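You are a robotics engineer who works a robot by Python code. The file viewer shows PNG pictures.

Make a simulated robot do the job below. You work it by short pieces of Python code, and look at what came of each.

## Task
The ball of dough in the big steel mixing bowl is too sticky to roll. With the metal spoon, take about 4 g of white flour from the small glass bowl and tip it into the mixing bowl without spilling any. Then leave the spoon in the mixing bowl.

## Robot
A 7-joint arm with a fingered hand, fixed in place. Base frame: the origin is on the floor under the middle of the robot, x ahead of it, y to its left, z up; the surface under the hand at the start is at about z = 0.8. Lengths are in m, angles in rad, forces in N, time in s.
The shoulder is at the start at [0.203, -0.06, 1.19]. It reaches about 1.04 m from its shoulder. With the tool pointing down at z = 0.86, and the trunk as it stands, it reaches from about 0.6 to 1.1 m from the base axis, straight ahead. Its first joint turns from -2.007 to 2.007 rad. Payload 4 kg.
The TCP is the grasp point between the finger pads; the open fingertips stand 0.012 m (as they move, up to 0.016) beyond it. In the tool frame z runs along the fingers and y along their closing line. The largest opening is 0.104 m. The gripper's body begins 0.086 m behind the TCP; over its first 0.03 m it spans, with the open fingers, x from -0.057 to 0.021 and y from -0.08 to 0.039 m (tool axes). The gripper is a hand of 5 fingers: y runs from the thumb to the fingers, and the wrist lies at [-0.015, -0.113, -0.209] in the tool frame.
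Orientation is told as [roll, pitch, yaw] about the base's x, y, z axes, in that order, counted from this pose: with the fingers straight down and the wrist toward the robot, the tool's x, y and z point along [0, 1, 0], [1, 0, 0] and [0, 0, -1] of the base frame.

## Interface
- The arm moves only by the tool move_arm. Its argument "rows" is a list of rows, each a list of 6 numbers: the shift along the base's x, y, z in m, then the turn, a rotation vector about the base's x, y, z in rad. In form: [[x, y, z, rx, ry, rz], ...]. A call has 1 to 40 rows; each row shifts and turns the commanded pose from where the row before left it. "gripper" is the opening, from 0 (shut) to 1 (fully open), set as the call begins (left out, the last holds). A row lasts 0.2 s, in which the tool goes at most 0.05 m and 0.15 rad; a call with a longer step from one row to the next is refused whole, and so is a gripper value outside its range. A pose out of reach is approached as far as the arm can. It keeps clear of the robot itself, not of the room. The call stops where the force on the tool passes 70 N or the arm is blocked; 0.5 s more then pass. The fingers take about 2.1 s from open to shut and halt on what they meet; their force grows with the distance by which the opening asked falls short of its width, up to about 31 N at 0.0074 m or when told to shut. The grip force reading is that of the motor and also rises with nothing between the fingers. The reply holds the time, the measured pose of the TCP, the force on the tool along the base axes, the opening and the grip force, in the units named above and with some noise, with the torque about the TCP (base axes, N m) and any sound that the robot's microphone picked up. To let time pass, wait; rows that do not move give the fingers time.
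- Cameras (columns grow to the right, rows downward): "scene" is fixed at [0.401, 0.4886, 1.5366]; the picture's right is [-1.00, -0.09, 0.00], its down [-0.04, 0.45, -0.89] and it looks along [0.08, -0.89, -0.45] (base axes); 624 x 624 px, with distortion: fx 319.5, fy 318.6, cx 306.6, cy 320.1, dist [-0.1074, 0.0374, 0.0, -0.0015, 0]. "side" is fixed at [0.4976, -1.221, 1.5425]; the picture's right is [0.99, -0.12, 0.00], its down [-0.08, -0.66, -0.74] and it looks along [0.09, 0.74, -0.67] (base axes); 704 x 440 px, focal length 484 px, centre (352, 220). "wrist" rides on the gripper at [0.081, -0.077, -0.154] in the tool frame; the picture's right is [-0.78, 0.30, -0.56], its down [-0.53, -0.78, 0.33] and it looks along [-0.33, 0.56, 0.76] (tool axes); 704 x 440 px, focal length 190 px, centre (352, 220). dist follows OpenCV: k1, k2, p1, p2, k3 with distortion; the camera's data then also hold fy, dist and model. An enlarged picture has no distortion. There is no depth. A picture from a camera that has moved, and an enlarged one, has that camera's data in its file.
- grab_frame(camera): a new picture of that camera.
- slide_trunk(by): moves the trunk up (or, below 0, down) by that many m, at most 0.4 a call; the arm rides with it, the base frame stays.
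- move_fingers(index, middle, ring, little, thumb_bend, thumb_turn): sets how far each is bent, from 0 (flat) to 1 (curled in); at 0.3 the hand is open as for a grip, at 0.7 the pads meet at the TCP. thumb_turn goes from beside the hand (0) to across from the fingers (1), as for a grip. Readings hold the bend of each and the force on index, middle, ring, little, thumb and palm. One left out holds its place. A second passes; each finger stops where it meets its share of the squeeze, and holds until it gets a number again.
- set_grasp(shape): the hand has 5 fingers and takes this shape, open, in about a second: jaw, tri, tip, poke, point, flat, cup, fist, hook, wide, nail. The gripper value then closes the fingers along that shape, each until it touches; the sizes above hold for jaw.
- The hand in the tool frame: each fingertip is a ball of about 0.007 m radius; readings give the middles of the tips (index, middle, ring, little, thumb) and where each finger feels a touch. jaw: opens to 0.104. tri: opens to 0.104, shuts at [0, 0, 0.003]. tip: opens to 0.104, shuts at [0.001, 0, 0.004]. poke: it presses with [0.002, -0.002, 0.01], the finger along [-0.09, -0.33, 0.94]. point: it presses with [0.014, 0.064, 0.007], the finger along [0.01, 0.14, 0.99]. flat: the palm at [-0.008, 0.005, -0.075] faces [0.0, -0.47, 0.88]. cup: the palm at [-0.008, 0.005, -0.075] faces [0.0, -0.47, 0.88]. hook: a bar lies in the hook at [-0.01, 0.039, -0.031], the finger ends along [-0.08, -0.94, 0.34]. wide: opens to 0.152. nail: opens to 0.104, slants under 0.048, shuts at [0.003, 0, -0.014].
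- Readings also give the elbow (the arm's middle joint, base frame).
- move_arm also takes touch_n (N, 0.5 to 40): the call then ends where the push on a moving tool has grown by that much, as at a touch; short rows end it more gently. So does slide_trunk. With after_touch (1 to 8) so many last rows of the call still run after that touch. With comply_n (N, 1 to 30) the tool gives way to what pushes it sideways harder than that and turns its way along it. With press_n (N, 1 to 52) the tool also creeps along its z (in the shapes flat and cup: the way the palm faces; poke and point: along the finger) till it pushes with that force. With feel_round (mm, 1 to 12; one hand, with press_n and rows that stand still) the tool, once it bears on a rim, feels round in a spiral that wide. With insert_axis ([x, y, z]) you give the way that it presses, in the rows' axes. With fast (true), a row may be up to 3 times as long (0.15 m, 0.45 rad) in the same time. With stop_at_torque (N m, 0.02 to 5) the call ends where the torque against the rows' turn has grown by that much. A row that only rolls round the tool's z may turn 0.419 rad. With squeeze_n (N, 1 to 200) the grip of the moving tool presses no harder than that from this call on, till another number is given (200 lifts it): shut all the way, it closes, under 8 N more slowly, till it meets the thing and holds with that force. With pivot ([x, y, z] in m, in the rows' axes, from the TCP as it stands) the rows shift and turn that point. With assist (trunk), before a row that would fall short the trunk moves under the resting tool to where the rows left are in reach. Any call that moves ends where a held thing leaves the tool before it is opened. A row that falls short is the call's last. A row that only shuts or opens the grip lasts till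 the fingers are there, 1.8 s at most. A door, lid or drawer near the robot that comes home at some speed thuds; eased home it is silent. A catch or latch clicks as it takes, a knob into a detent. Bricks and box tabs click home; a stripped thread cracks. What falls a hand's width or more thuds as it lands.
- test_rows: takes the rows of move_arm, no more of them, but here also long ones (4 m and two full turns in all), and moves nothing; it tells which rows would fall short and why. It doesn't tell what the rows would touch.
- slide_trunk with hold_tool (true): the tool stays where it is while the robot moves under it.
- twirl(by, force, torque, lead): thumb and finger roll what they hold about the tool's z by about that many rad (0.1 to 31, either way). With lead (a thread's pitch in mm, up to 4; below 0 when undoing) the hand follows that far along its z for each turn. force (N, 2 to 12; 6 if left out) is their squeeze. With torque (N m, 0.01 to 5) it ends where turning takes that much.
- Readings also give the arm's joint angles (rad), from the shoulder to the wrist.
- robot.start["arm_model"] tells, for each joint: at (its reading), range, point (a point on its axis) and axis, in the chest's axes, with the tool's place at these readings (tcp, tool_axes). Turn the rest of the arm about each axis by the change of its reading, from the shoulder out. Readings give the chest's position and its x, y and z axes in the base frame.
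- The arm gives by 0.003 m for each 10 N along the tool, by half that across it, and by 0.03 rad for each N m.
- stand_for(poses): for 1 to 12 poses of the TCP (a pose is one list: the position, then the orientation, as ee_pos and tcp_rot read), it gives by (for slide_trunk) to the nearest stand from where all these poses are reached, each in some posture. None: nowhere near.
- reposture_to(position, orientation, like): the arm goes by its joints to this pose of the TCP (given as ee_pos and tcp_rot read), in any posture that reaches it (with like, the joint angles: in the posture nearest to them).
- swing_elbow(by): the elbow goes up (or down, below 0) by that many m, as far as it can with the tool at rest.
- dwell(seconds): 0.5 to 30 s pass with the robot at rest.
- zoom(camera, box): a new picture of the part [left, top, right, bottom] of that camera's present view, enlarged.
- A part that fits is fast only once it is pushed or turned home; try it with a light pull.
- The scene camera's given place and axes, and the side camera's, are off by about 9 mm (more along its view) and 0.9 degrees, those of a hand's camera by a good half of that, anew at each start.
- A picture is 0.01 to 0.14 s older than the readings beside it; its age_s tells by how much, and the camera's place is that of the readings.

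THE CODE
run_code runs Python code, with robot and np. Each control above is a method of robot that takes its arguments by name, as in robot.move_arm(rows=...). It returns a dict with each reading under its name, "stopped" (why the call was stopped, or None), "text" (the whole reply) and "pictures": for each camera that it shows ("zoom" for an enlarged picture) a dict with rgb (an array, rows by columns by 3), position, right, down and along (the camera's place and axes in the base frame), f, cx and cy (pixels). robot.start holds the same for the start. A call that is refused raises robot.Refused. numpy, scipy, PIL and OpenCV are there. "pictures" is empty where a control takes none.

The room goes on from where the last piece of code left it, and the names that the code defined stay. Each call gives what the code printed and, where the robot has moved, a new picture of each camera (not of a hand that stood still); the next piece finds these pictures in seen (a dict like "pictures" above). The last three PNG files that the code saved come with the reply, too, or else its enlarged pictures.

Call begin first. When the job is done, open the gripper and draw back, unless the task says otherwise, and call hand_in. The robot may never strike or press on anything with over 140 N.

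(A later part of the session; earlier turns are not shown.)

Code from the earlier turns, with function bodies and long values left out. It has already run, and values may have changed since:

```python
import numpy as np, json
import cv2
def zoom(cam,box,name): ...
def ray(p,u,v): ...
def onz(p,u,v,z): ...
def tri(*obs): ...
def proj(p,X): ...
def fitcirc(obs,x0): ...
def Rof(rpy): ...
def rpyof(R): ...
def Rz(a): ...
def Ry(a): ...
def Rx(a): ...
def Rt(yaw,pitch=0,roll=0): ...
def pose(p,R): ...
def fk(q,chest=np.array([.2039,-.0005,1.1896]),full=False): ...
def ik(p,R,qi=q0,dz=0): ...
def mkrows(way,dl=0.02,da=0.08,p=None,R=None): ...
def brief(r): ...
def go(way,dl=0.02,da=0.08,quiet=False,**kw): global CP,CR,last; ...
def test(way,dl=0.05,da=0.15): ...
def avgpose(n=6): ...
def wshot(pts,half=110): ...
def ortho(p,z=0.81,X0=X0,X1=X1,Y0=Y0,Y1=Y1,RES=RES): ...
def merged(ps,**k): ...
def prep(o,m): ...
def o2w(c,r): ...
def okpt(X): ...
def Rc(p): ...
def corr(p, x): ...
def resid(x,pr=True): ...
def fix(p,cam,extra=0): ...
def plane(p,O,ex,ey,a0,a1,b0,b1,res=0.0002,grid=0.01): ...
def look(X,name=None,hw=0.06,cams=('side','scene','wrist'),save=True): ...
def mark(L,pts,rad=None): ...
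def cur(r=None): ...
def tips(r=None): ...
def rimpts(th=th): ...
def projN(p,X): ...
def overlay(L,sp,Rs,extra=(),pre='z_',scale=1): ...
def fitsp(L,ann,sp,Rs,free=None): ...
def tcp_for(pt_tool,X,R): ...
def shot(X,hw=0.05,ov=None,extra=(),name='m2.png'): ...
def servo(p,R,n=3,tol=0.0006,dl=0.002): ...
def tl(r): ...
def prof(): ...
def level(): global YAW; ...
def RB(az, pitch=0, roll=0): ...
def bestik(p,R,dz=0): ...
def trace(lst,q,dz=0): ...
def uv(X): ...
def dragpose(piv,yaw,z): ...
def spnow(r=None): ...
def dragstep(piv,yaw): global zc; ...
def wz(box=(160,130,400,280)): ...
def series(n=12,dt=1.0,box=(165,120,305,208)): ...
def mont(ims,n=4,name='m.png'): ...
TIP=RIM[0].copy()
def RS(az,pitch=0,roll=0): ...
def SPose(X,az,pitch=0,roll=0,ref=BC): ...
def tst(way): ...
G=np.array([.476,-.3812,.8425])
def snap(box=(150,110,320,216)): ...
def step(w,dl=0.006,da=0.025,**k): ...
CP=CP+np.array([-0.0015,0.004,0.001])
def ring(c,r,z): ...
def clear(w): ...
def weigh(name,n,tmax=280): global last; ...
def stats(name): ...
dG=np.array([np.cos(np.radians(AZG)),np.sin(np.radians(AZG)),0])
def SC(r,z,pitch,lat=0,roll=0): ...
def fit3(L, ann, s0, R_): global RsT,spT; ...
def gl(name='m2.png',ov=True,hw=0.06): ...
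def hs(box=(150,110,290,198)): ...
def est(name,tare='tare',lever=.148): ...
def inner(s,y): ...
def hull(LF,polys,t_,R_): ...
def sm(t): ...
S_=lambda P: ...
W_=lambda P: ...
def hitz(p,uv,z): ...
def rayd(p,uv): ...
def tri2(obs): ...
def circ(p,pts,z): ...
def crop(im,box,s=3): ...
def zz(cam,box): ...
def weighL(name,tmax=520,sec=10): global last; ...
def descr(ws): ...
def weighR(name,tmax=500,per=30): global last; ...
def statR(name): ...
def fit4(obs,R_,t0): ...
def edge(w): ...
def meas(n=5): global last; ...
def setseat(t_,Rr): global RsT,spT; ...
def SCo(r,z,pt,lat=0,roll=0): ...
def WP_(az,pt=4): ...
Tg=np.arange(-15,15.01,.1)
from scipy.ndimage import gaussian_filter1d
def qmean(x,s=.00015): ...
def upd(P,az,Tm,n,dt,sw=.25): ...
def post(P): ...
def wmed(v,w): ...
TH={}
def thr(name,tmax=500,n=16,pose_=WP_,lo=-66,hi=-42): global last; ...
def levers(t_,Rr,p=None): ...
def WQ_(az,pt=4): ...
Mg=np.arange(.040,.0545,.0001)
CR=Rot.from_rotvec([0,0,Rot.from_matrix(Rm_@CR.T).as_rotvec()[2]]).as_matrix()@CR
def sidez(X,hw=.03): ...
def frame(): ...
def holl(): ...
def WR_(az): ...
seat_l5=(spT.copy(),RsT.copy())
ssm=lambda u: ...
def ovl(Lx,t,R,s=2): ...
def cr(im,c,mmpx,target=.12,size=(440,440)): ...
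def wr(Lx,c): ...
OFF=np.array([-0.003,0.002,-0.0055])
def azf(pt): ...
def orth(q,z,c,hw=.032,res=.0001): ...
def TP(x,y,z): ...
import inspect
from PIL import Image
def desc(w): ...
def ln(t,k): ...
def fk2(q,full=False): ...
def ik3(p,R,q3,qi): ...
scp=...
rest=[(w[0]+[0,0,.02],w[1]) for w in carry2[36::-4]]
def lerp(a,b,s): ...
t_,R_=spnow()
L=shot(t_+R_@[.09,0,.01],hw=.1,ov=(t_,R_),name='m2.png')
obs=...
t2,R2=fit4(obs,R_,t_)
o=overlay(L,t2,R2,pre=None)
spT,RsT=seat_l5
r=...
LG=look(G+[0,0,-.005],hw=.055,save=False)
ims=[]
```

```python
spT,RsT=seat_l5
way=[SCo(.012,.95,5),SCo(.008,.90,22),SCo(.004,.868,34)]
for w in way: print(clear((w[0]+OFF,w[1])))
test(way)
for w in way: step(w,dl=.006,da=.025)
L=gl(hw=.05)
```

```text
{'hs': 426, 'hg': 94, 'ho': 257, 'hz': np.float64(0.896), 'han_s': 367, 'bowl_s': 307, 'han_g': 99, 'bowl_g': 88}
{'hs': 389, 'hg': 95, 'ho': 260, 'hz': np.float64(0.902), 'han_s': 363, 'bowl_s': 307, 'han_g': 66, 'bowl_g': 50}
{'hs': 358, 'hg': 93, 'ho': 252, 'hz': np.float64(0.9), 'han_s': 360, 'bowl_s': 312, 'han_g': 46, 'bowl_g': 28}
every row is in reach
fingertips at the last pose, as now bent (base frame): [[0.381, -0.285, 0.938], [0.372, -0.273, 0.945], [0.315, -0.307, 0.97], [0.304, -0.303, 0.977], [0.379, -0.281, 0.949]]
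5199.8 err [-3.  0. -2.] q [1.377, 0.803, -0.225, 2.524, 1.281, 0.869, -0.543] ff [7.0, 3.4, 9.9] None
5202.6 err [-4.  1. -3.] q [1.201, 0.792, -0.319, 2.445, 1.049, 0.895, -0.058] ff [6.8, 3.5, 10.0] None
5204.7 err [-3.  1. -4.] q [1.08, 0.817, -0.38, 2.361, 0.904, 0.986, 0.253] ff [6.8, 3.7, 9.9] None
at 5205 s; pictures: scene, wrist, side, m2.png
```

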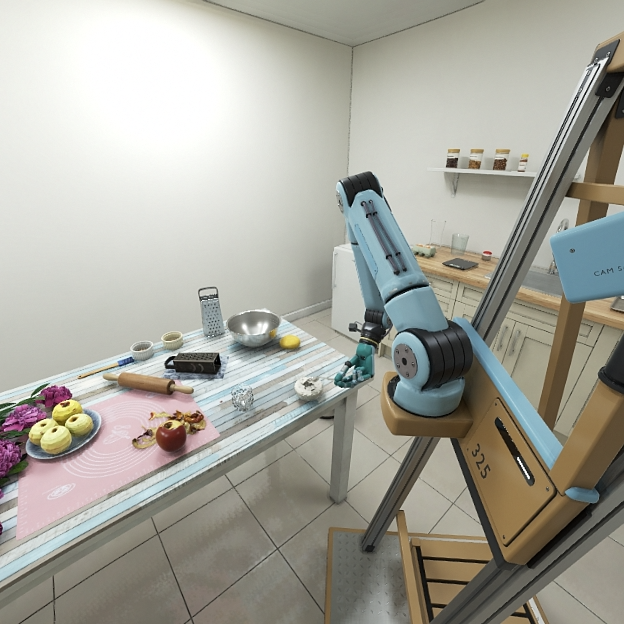

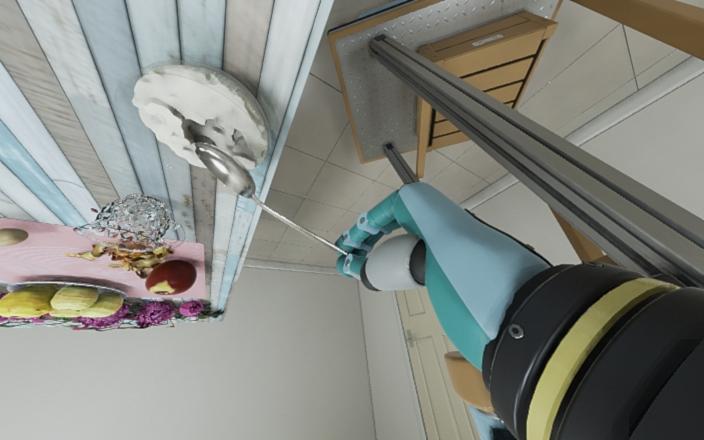

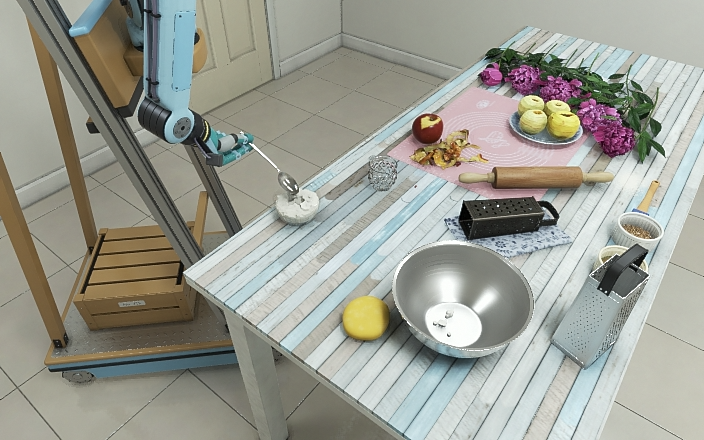

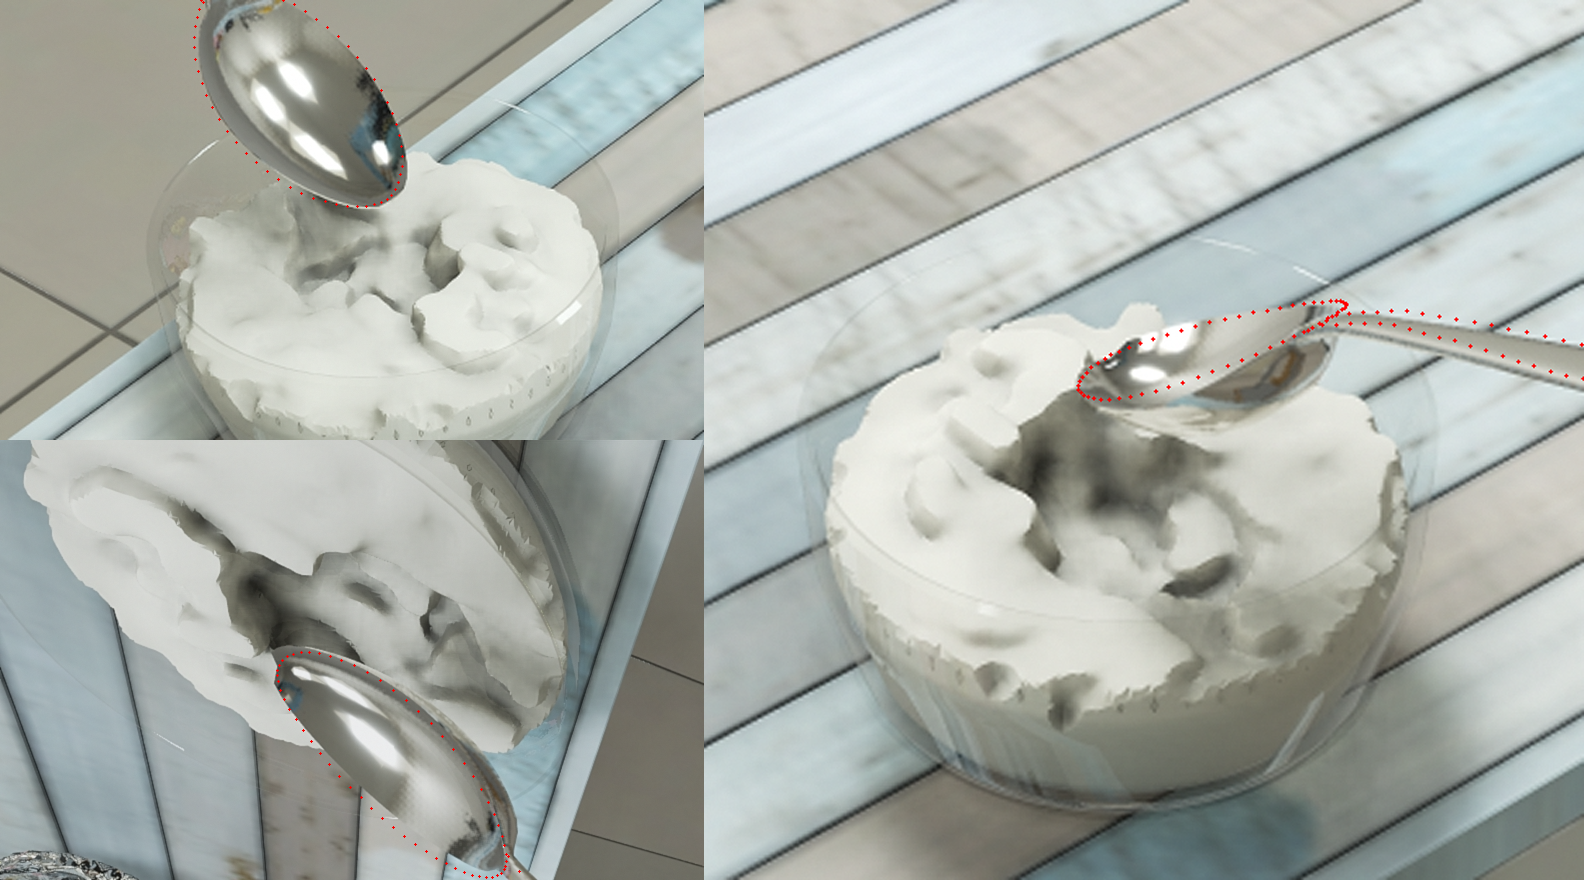

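```python
way=[SCo(.006,.85,36),SCo(.009,.838,36),SCo(.016,.8355,35),SCo(.025,.835,33)]
for w in way: print(clear((w[0]+OFF,w[1])))
for w in way: step(w,dl=.002,da=.015)
L=gl(hw=.05)
```

```text
{'hs': 347, 'hg': 84, 'ho': 244, 'hz': np.float64(0.887), 'han_s': 358, 'bowl_s': 313, 'han_g': 31, 'bowl_g': 20}
{'hs': 341, 'hg': 77, 'ho': 239, 'hz': np.float64(0.875), 'han_s': 355, 'bowl_s': 312, 'han_g': 21, 'bowl_g': 17}
{'hs': 336, 'hg': 69, 'ho': 234, 'hz': np.float64(0.87), 'han_s': 349, 'bowl_s': 306, 'han_g': 23, 'bowl_g': 22}
{'hs': 332, 'hg': 60, 'ho': 229, 'hz': np.float64(0.865), 'han_s': 342, 'bowl_s': 297, 'han_g': 24, 'bowl_g': 23}
5206.6 err [-2.  3. -3.] q [1.07, 0.855, -0.374, 2.33, 0.906, 0.991, 0.283] ff [6.7, 3.8, 10.1] None
5208.2 err [-2.  3. -2.] q [1.077, 0.887, -0.36, 2.313, 0.923, 0.981, 0.272] ff [6.7, 3.8, 10.2] None
5209.4 err [-2.  1. -4.] q [1.08, 0.897, -0.349, 2.3, 0.937, 0.974, 0.262] ff [6.4, 4.3, 10.5] None
5210.7 err [-3.  2. -4.] q [1.096, 0.909, -0.33, 2.29, 0.963, 0.962, 0.227] ff [6.3, 4.3, 10.5] None
at 5211 s; pictures: scene, wrist, side, m2.png
```

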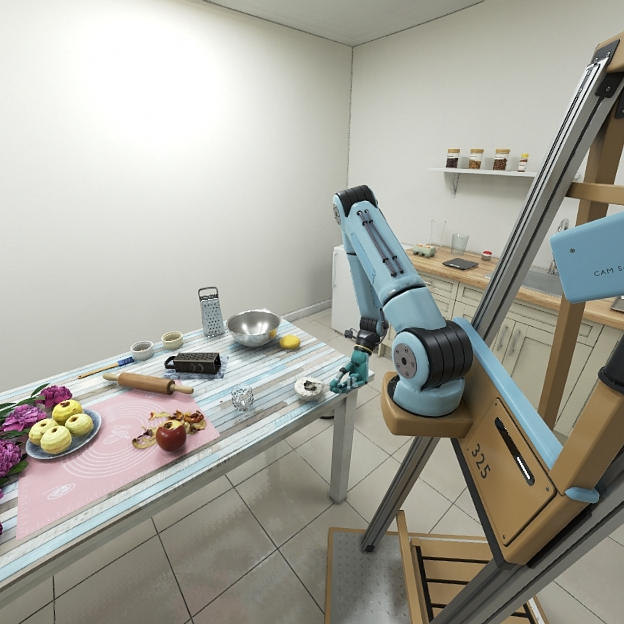

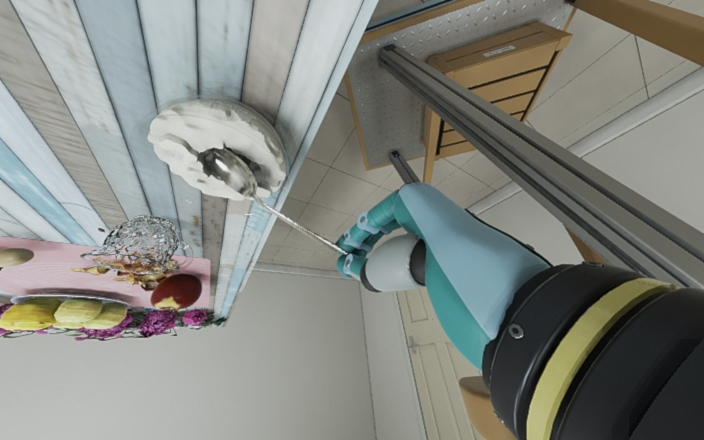

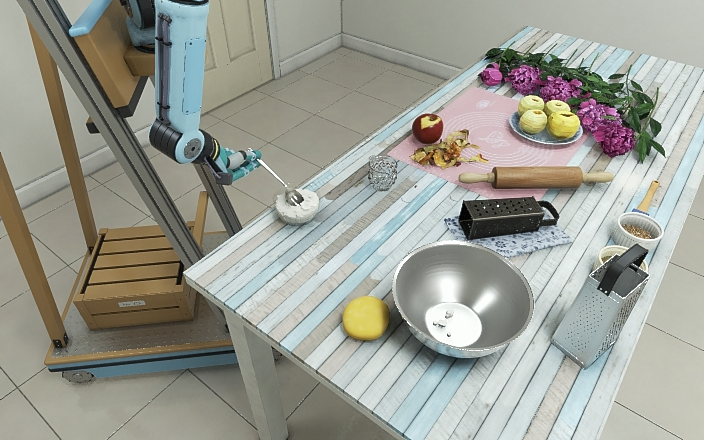

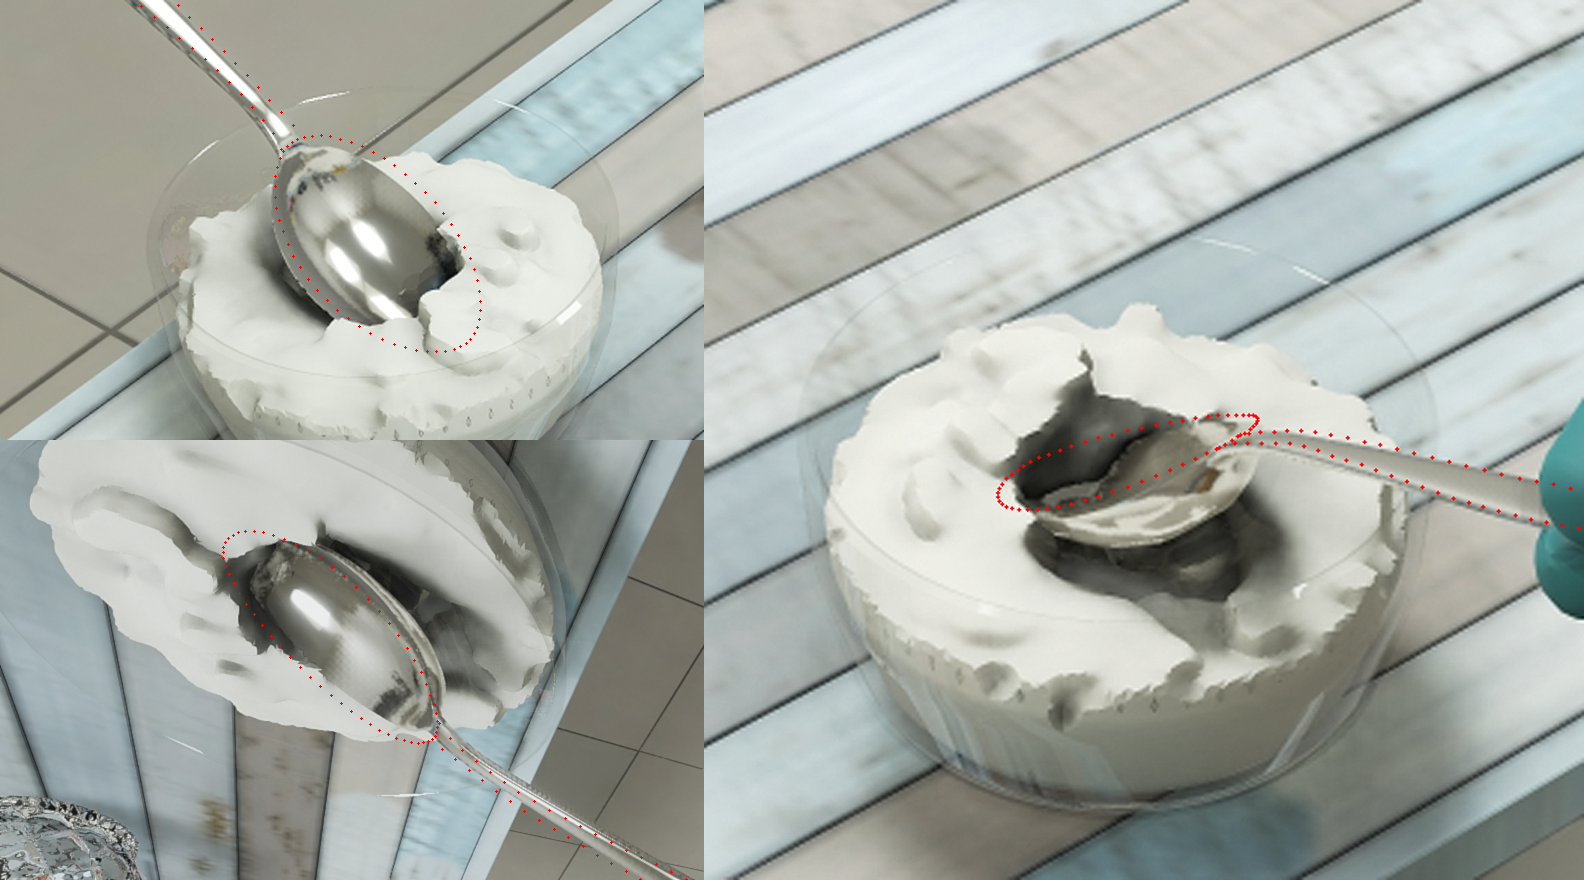

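```python
way=[SCo(.026,.842,29),SCo(.026,.852,22),SCo(.026,.865,13),SCo(.026,.882,3)]
for w in way: print(clear((w[0]+OFF,w[1])))
test(way)
for w in way: step(w,dl=.003,da=.015)
L=gl(hw=.05,ov=False)
```

```text
{'hs': 342, 'hg': 61, 'ho': 232, 'hz': np.float64(0.862), 'han_s': 343, 'bowl_s': 295, 'han_g': 26, 'bowl_g': 25}
{'hs': 358, 'hg': 62, 'ho': 237, 'hz': np.float64(0.854), 'han_s': 345, 'bowl_s': 293, 'han_g': 26, 'bowl_g': 25}
{'hs': 378, 'hg': 62, 'ho': 242, 'hz': np.float64(0.842), 'han_s': 348, 'bowl_s': 291, 'han_g': 26, 'bowl_g': 28}
{'hs': 396, 'hg': 58, 'ho': 243, 'hz': np.float64(0.82), 'han_s': 349, 'bowl_s': 289, 'han_g': 30, 'bowl_g': 33}
every row is in reach
fingertips at the last pose, as now bent (base frame): [[0.387, -0.291, 0.869], [0.377, -0.278, 0.868], [0.312, -0.305, 0.881], [0.3, -0.299, 0.881], [0.381, -0.284, 0.877]]
5214.9 err [-3.  2. -5.] q [1.138, 0.909, -0.304, 2.318, 1.018, 0.918, 0.119] ff [6.7, 3.5, 10.0] None
5217.5 err [-3.  2. -4.] q [1.223, 0.922, -0.248, 2.365, 1.133, 0.848, -0.103] ff [6.9, 3.5, 10.2] None
5219.9 err [-3.  0. -3.] q [1.335, 0.962, -0.18, 2.396, 1.279, 0.805, -0.393] ff [6.9, 3.6, 10.0] None
5222.9 err [-2.  1. -4.] q [1.447, 1.025, -0.117, 2.417, 1.442, 0.812, -0.721] ff [7.3, 3.1, 10.0] None
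at 5223 s; pictures: scene, wrist, side, m2.png
```

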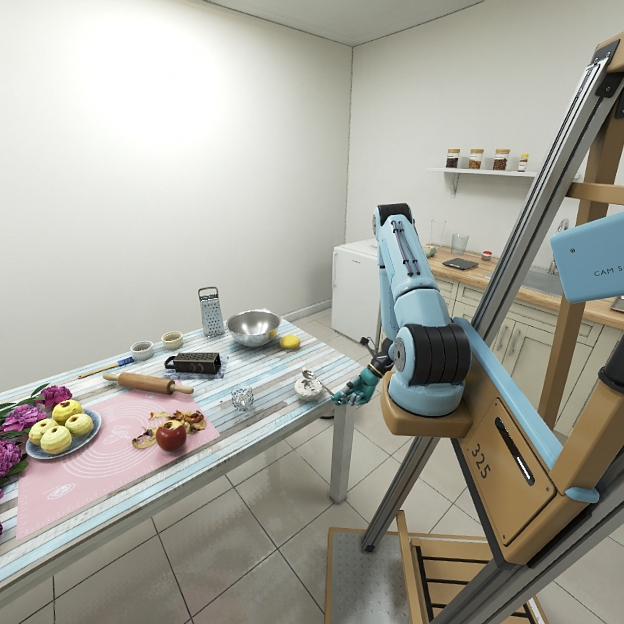

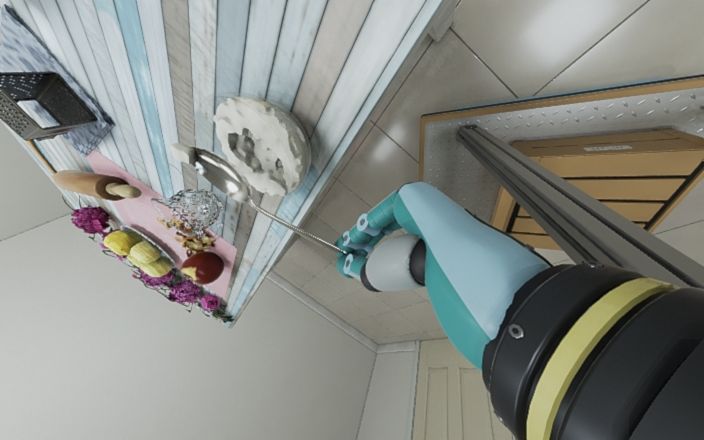

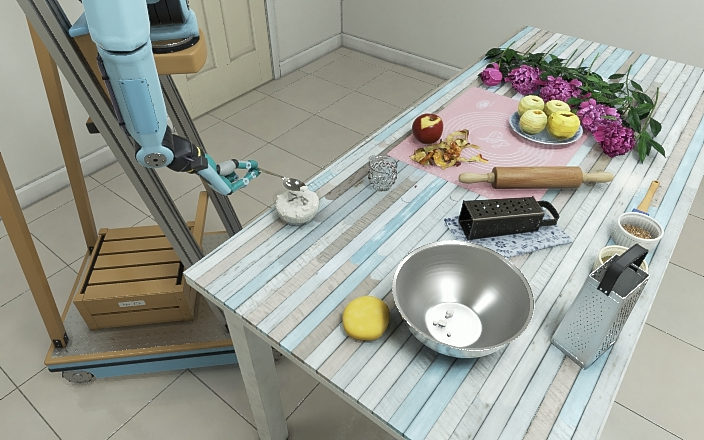

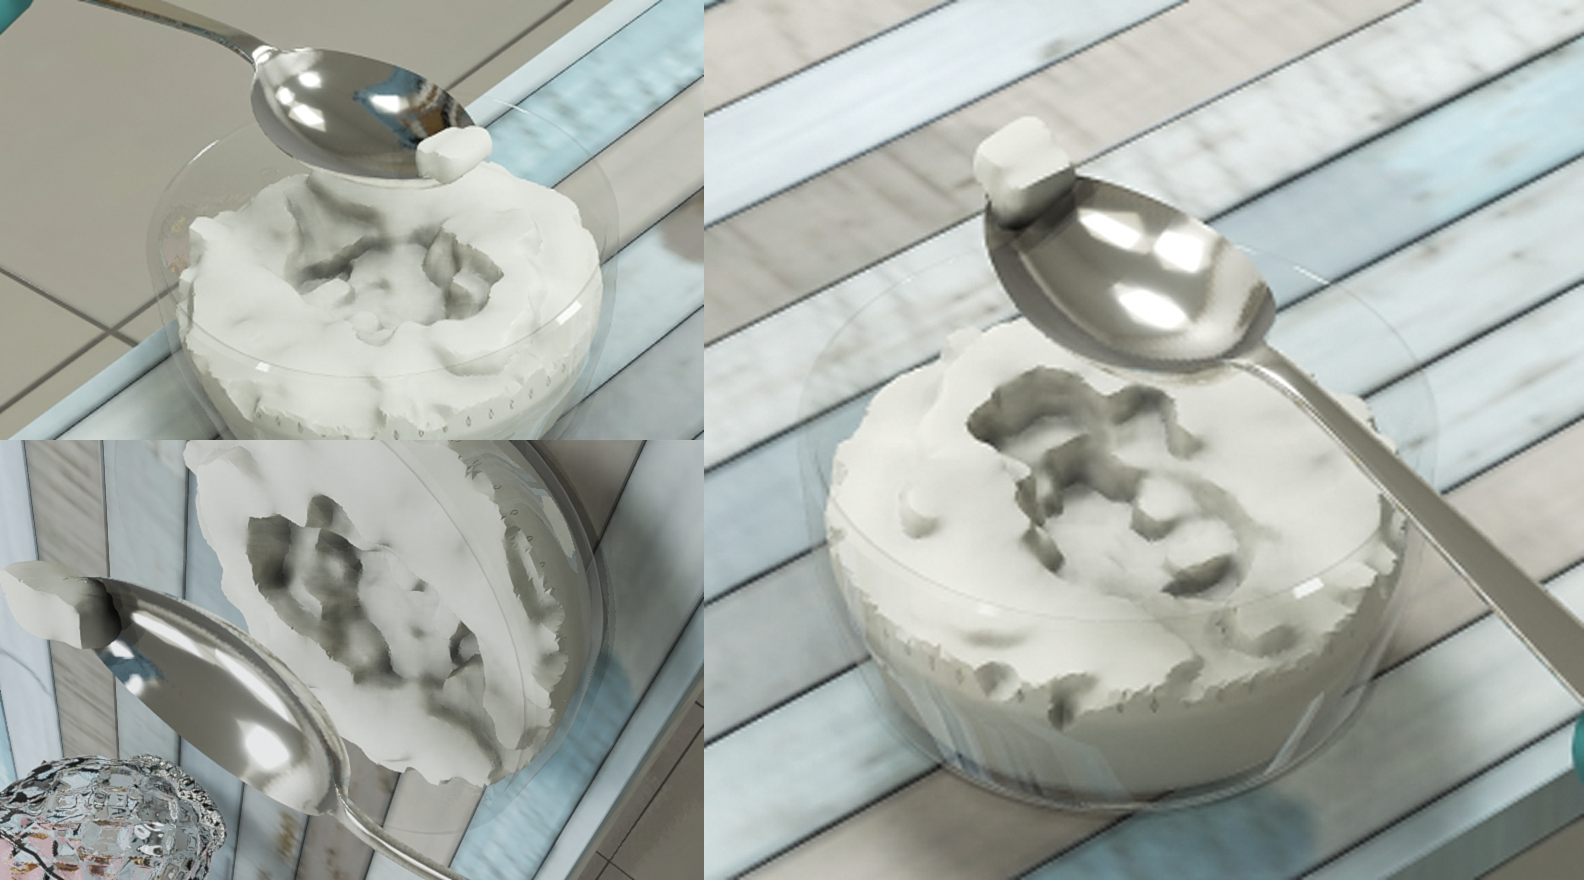

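```python
for k,S in TH.items():
    D=np.array(S['D']);print(k,len(D),'t',D[0,0],D[-1,0],np.round(post(S['P']),5))
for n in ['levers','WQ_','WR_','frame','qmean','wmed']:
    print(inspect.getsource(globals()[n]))
t_,R_=spnow();L6=shot(t_+R_@[.004,0,.018],hw=.022,name='m2.png')
```

```text
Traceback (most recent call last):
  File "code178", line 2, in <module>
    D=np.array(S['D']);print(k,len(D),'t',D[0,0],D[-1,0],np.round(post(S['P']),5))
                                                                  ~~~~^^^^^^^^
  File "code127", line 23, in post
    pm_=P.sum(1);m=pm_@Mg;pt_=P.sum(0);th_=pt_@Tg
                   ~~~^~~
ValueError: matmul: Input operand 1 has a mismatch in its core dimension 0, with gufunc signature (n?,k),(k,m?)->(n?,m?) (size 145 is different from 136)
at 5223 s; pictures: none, as the robot has not moved
```

```python
print(Mg[[0,1,-1]],len(Mg),Tg[[0,1,-1]])
for k,S in TH.items():
    D=np.array(S['D']);print(k,len(D),'t',D[0,0],D[-1,0],S['P'].shape,np.round(post(S['P']),5) if len(S['P'])==len(Mg) else '')
t_,R_=spnow();L6=shot(t_+R_@[.004,0,.018],hw=.022,name='m2.png')
```

```text
[0.04   0.0401 0.0544] 145 [-15.  -14.9  15. ]
l2 31 t 3679.7 3894.4 (136, 301) 
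t2 34 t 3939.3 4146.5 (136, 301) 
l3 36 t 4204.0 4472.4 (145, 301) [0.0478 0.0003 2.012  1.0082]
l4 31 t 4524.4 4762.5 (145, 301) [0.0475 0.0003 2.684  0.6672]
l5 39 t 4835.5 5092.3 (145, 301) [0.0465 0.0009 7.9419 1.6804]
at 5223 s; pictures: m2.png
```

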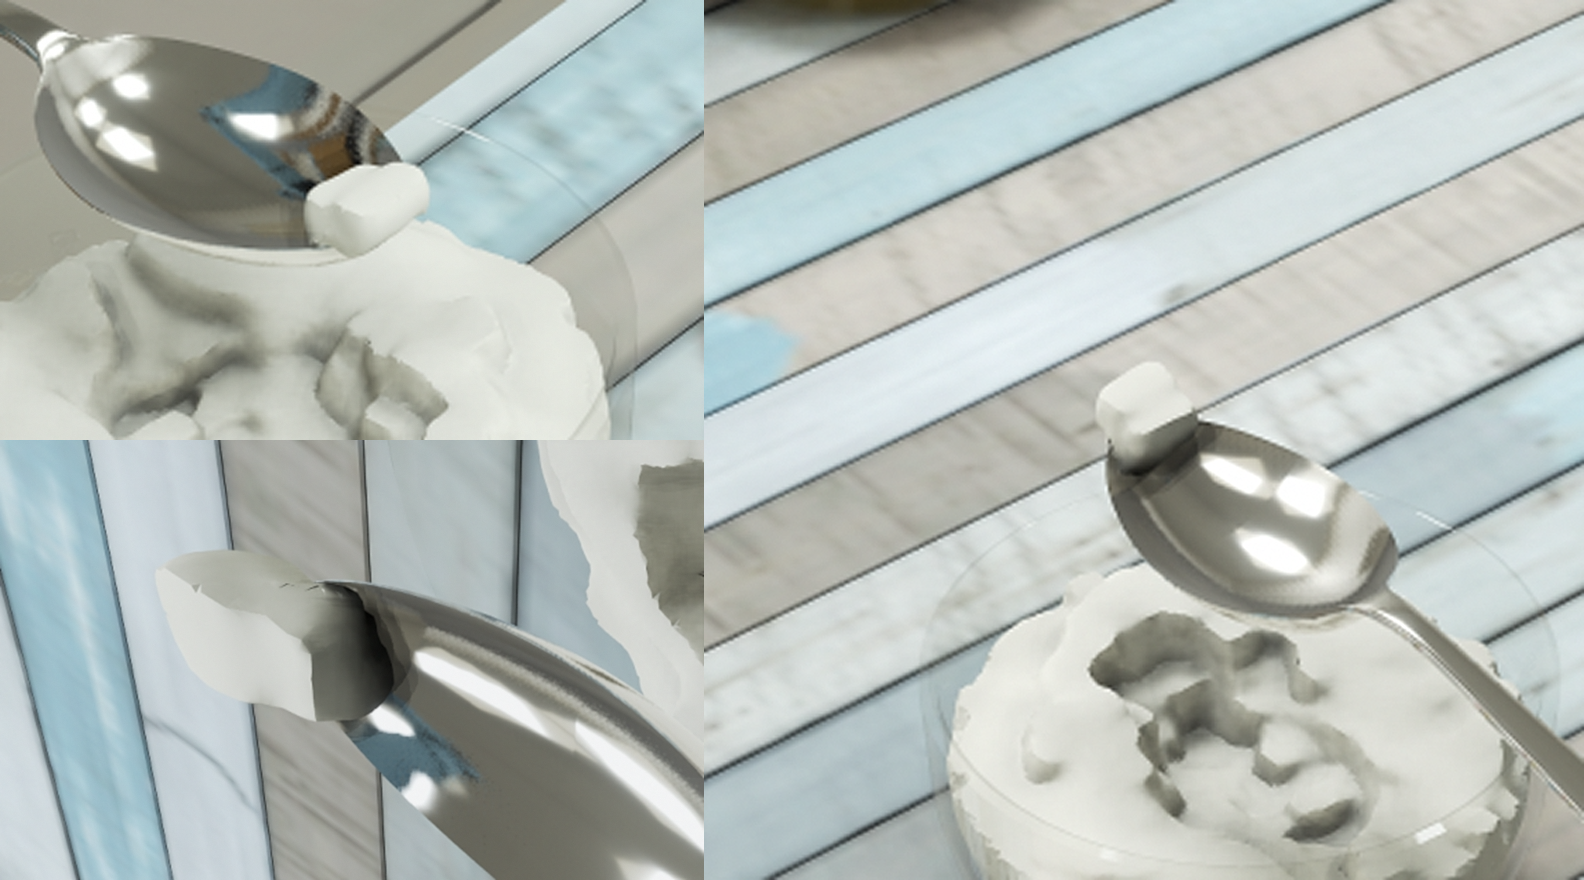

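```python
def WS_(az,pt=1): return SPose(np.array([G[0],G[1],.897])-dG*.006-OFF,az,pt)
for az in (-42,-54,-66): w=WS_(az);print(clear((w[0]+OFF,w[1])))
step(WS_(-50),dl=.003,da=.015)
wr6a=wz((150,110,390,260))
thr('l6',tmax=420,pose_=WS_,lo=-68,hi=-40)
wr6b=wz((150,110,390,260))
Image.fromarray(np.hstack([wr6a['rgb'],wr6b['rgb']])).save('m3.png')
D=np.array(TH['l6']['D']);np.set_printoptions(linewidth=200);print(D[:,[0,1,2,4,5,7]].round(3))
```

```text
{'hs': 397, 'hg': 58, 'ho': 248, 'hz': np.float64(0.829), 'han_s': 351, 'bowl_s': 291, 'han_g': 43, 'bowl_g': 43}
{'hs': 422, 'hg': 58, 'ho': 230, 'hz': np.float64(0.829), 'han_s': 351, 'bowl_s': 291, 'han_g': 43, 'bowl_g': 43}
{'hs': 424, 'hg': 57, 'ho': 210, 'hz': np.float64(0.829), 'han_s': 350, 'bowl_s': 291, 'han_g': 43, 'bowl_g': 43}
5224.6 err [-0. -1. -4.] q [1.475, 1.012, -0.089, 2.496, 1.595, 0.82, -0.843] ff [7.3, 3.1, 10.1] None
10 5296.5 [0.0464 0.0011 2.2923 1.4697] [6.9, 2.8, 9.5]
20 5368.3 [0.0454 0.0005 1.1431 0.8282] [7.1, 3.4, 10.2]
30 5436.2 [0.0452 0.0003 2.5371 1.0123] [7.7, 3.8, 11.0]
l6 30 [0.0452 0.0003 2.5371 1.0123]
[[5232.1    -57.455  -56.268    0.035    0.023   -0.65 ]
 [5239.1    -49.735  -48.507    0.039    0.032   -0.35 ]
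 [5246.     -57.629  -56.206    0.032    0.024   -0.538]
 [5253.2    -48.458  -47.157    0.032    0.026   -0.488]
 [5260.4    -56.279  -54.945    0.048    0.029   -0.706]
 [5268.     -47.566  -46.397    0.026    0.031   -0.725]
 [5275.2    -57.555  -56.193    0.037    0.024   -0.238]
 [5282.4    -49.544  -48.222    0.028    0.028   -0.356]
 [5289.6    -57.635  -56.326    0.042    0.035   -0.581]
 [5296.5    -51.262  -50.238    0.037    0.031   -0.262]
 [5303.5    -59.811  -57.105    0.037    0.021   -0.394]
 [5311.     -51.037  -48.329    0.034    0.031   -0.569]
 [5318.1    -58.877  -55.941    0.039    0.021   -0.594]
 [5325.9    -50.544  -47.692    0.027    0.033   -0.438]
 [5333.2    -58.451  -55.452    0.036    0.041   -0.569]
 [5340.     -52.485  -49.542    0.035    0.026   -0.413]
 [5347.     -59.744  -57.158    0.036    0.011   -0.575]
 [5354.2    -51.734  -48.795    0.026    0.032   -0.45 ]
 [5361.3    -58.917  -56.287    0.036    0.016   -0.338]
 [5368.3    -52.801  -50.241    0.046    0.028   -0.456]
 [5375.     -57.688  -54.625    0.038    0.018   -0.425]
 [5381.9    -51.258  -48.455    0.034    0.028   -0.3  ]
 [5388.7    -57.017  -54.295    0.037    0.027   -0.531]
 [5395.2    -51.359  -48.527    0.032    0.029   -0.569]
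 [5402.1    -57.52   -54.805    0.044    0.03    -0.456]
 [5408.7    -52.558  -50.019    0.039    0.027   -0.481]
 [5415.2    -57.979  -55.155    0.043    0.031   -0.512]
 [5422.     -52.184  -49.616    0.03     0.026   -0.6  ]
 [5429.1    -59.088  -56.536    0.046    0.02    -0.35 ]
 [5436.2    -52.434  -49.759    0.03     0.029   -0.344]]
at 5436 s; pictures: scene, wrist, side, m3.png
```

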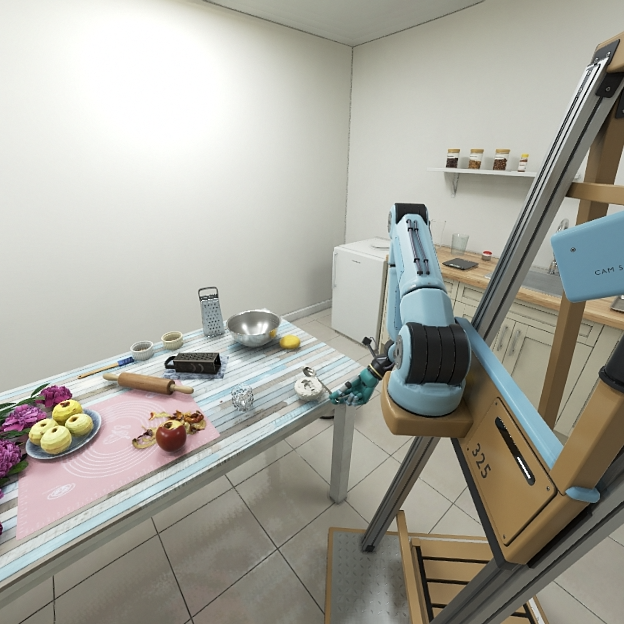

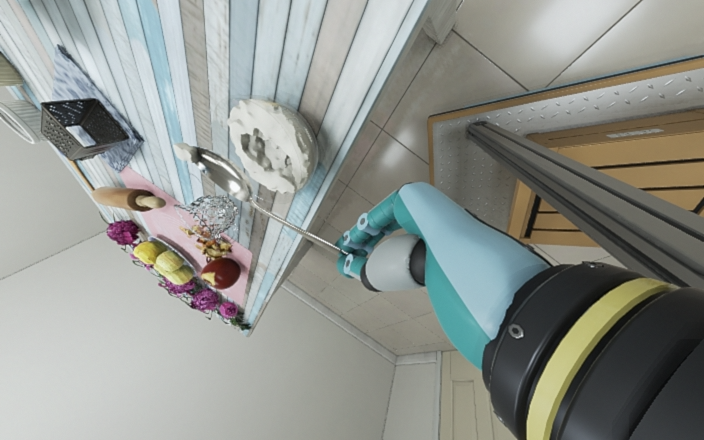

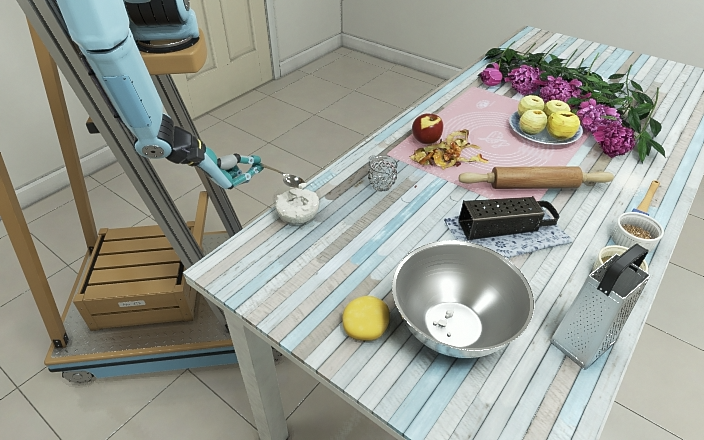

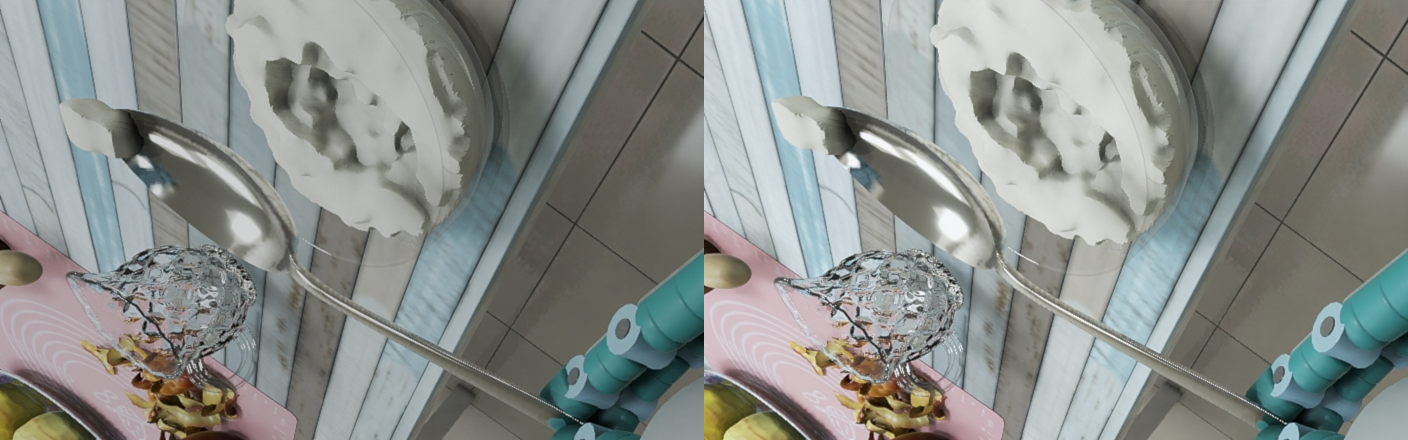

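```python
def refit(D,sw=.1,col=2,s=.0002):
    D=np.array(D);P=np.ones((len(Mg),1))*np.exp(-Tg**2/2/5**2)[None,:];t=D[0,0];LL=0
    for d in D:
        P=gaussian_filter1d(P,max(sw*(d[0]-t)**.5/.1,.3),axis=1,mode='constant');t=d[0]
        A_=np.radians(-(d[col]+Tg))[None,:]
        ll=-d[3]*((qmean(Mg[:,None]*np.sin(A_),s)-d[4])**2+(qmean(Mg[:,None]*np.cos(A_),s)-d[5])**2)/(2*.0202**2)
        P=P/P.sum()*np.exp(ll);LL+=np.log(P.sum())
    return np.round(post(P/P.sum()),5),round(LL,1)
for k,S in TH.items():
    print(k,*[refit(S['D'],sw,col) for col in (2,) for sw in (.03,.1,.25)])
    print('  ',*[refit(S['D'],sw,col) for col in (1,) for sw in (.03,.1,.25)])
```

```text
l2 (array([0.0463, 0.0004, 1.9059, 0.3932]), np.float64(-44.5)) (array([0.0461, 0.0003, 0.9129, 0.7166]), np.float64(-42.9)) (array([ 0.0461,  0.0003, -0.1594,  0.9932]), np.float64(-41.6))
   (array([0.0464, 0.0003, 1.7609, 0.4158]), np.float64(-44.5)) (array([0.0462, 0.0003, 0.8991, 0.6804]), np.float64(-42.9)) (array([ 0.0462,  0.0003, -0.0958,  0.9787]), np.float64(-41.7))
t2 (array([0.0439, 0.0002, 4.0055, 0.4112]), np.float64(-48.5)) (array([0.0439, 0.0002, 4.3405, 0.6073]), np.float64(-49.0)) (array([0.0439, 0.0004, 4.4359, 0.9766]), np.float64(-51.2))
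   (array([0.0439, 0.0002, 4.013 , 0.3297]), np.float64(-46.9)) (array([0.0439, 0.0002, 4.3151, 0.5525]), np.float64(-47.7)) (array([0.044 , 0.0003, 4.3199, 0.9434]), np.float64(-50.6))
l3 (array([0.0478, 0.0002, 2.4437, 0.2759]), np.float64(-45.1)) (array([0.0478, 0.0003, 2.0583, 0.5127]), np.float64(-45.1)) (array([0.0478, 0.0003, 1.2635, 1.019 ]), np.float64(-45.4))
   (array([0.0483, 0.0005, 3.1926, 0.502 ]), np.float64(-48.7)) (array([0.0478, 0.0003, 2.8142, 0.5718]), np.float64(-46.1)) (array([0.0478, 0.0003, 2.0261, 1.013 ]), np.float64(-45.2))
l4 (array([0.0473, 0.0004, 1.7171, 0.3717]), np.float64(-49.4)) (array([0.0474, 0.0003, 2.0164, 0.358 ]), np.float64(-46.5)) (array([0.0474, 0.0003, 2.5609, 0.6808]), np.float64(-46.7))
   (array([0.0473, 0.0006, 1.9862, 0.5258]), np.float64(-50.4)) (array([0.0475, 0.0003, 2.2262, 0.3751]), np.float64(-46.8)) (array([0.0475, 0.0003, 2.7465, 0.6742]), np.float64(-46.6))
l5 (array([0.0467, 0.001 , 5.2537, 1.4152]), np.float64(-55.1)) (array([0.047 , 0.0011, 7.4275, 1.639 ]), np.float64(-51.1)) (array([0.0468, 0.0011, 8.2282, 1.8655]), np.float64(-49.2))
   (array([0.0469, 0.001 , 5.4277, 1.4036]), np.float64(-54.4)) (array([0.047 , 0.0011, 7.4859, 1.598 ]), np.float64(-51.0)) (array([0.0468, 0.001 , 8.3742, 1.8356]), np.float64(-49.0))
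l6 (array([ 0.0454,  0.0002, -0.5491,  0.2975]), np.float64(-32.6)) (array([ 0.0454,  0.0003, -0.4362,  0.5389]), np.float64(-32.7)) (array([ 0.0453,  0.0003, -0.1353,  1.0029]), np.float64(-32.3))
   (array([0.0454, 0.0002, 2.085 , 0.2973]), np.float64(-33.7)) (array([0.0454, 0.0003, 2.151 , 0.5107]), np.float64(-32.9)) (array([0.0453, 0.0003, 2.526 , 1.0165]), np.float64(-32.3))
at 5436 s; pictures: none, as the robot has not moved
```

```python
way=[SPose(np.r_[G[:2],z]+dG*r_-OFF,az,pt,ref=TIP) for r_,z,az,pt in [(.015,.92,-48,-3),(.008,.945,-46,-11),(.005,.968,-45,-19),(.005,.99,-45,-27)]]
for w in way: print(desc(w),clear((w[0]+OFF,w[1])))
test(way)
ims=[]
for w in way[:3]:
    step(w,dl=.003,da=.015);ims.append(wz((160,125,280,200))['rgb'])
t_,R_=spnow();L=shot(t_+R_@[.012,0,.018],hw=.03,name='m2.png')
Image.fromarray(np.hstack(ims)).save('m3.png')
```

```text
tcp [ 0.381 -0.275  0.897] tip [ 0.49  -0.394  0.926] az -48 pitch -5 {'hs': 428, 'hg': 64, 'ho': 242, 'hz': np.float64(0.836), 'han_s': 361, 'bowl_s': 300, 'han_g': 60, 'bowl_g': 55}
tcp [ 0.375 -0.278  0.9  ] tip [ 0.485 -0.389  0.95 ] az -46 pitch -13 {'hs': 427, 'hg': 65, 'ho': 244, 'hz': np.float64(0.833), 'han_s': 367, 'bowl_s': 310, 'han_g': 75, 'bowl_g': 72}
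tcp [ 0.377 -0.284  0.902] tip [ 0.483 -0.387  0.973] az -45 pitch -21 {'hs': 417, 'hg': 60, 'ho': 241, 'hz': np.float64(0.83), 'han_s': 370, 'bowl_s': 317, 'han_g': 82, 'bowl_g': 88}
tcp [ 0.385 -0.292  0.904] tip [ 0.483 -0.387  0.995] az -45 pitch -29 {'hs': 403, 'hg': 52, 'ho': 232, 'hz': np.float64(0.829), 'han_s': 368, 'bowl_s': 322, 'han_g': 83, 'bowl_g': 104}
every row is in reach
fingertips at the last pose, as now bent (base frame): [[0.389, -0.302, 0.9], [0.38, -0.291, 0.89], [0.315, -0.32, 0.889], [0.303, -0.315, 0.883], [0.381, -0.293, 0.901]]
5438.0 err [-6. -8. -7.] q [1.59, 0.998, -0.023, 2.466, 1.463, 0.764, -0.86] ff [7.6, 3.8, 11.0] None
5440.3 err [-4. -4. -5.] q [1.648, 1.021, -0.01, 2.466, 1.484, 0.81, -1.035] ff [7.5, 4.0, 11.1] None
5442.7 err [-5. -6. -5.] q [1.676, 1.049, -0.014, 2.456, 1.506, 0.887, -1.194] ff [7.5, 4.0, 11.1] None
at 5443 s; pictures: scene, wrist, side, m2.png
```

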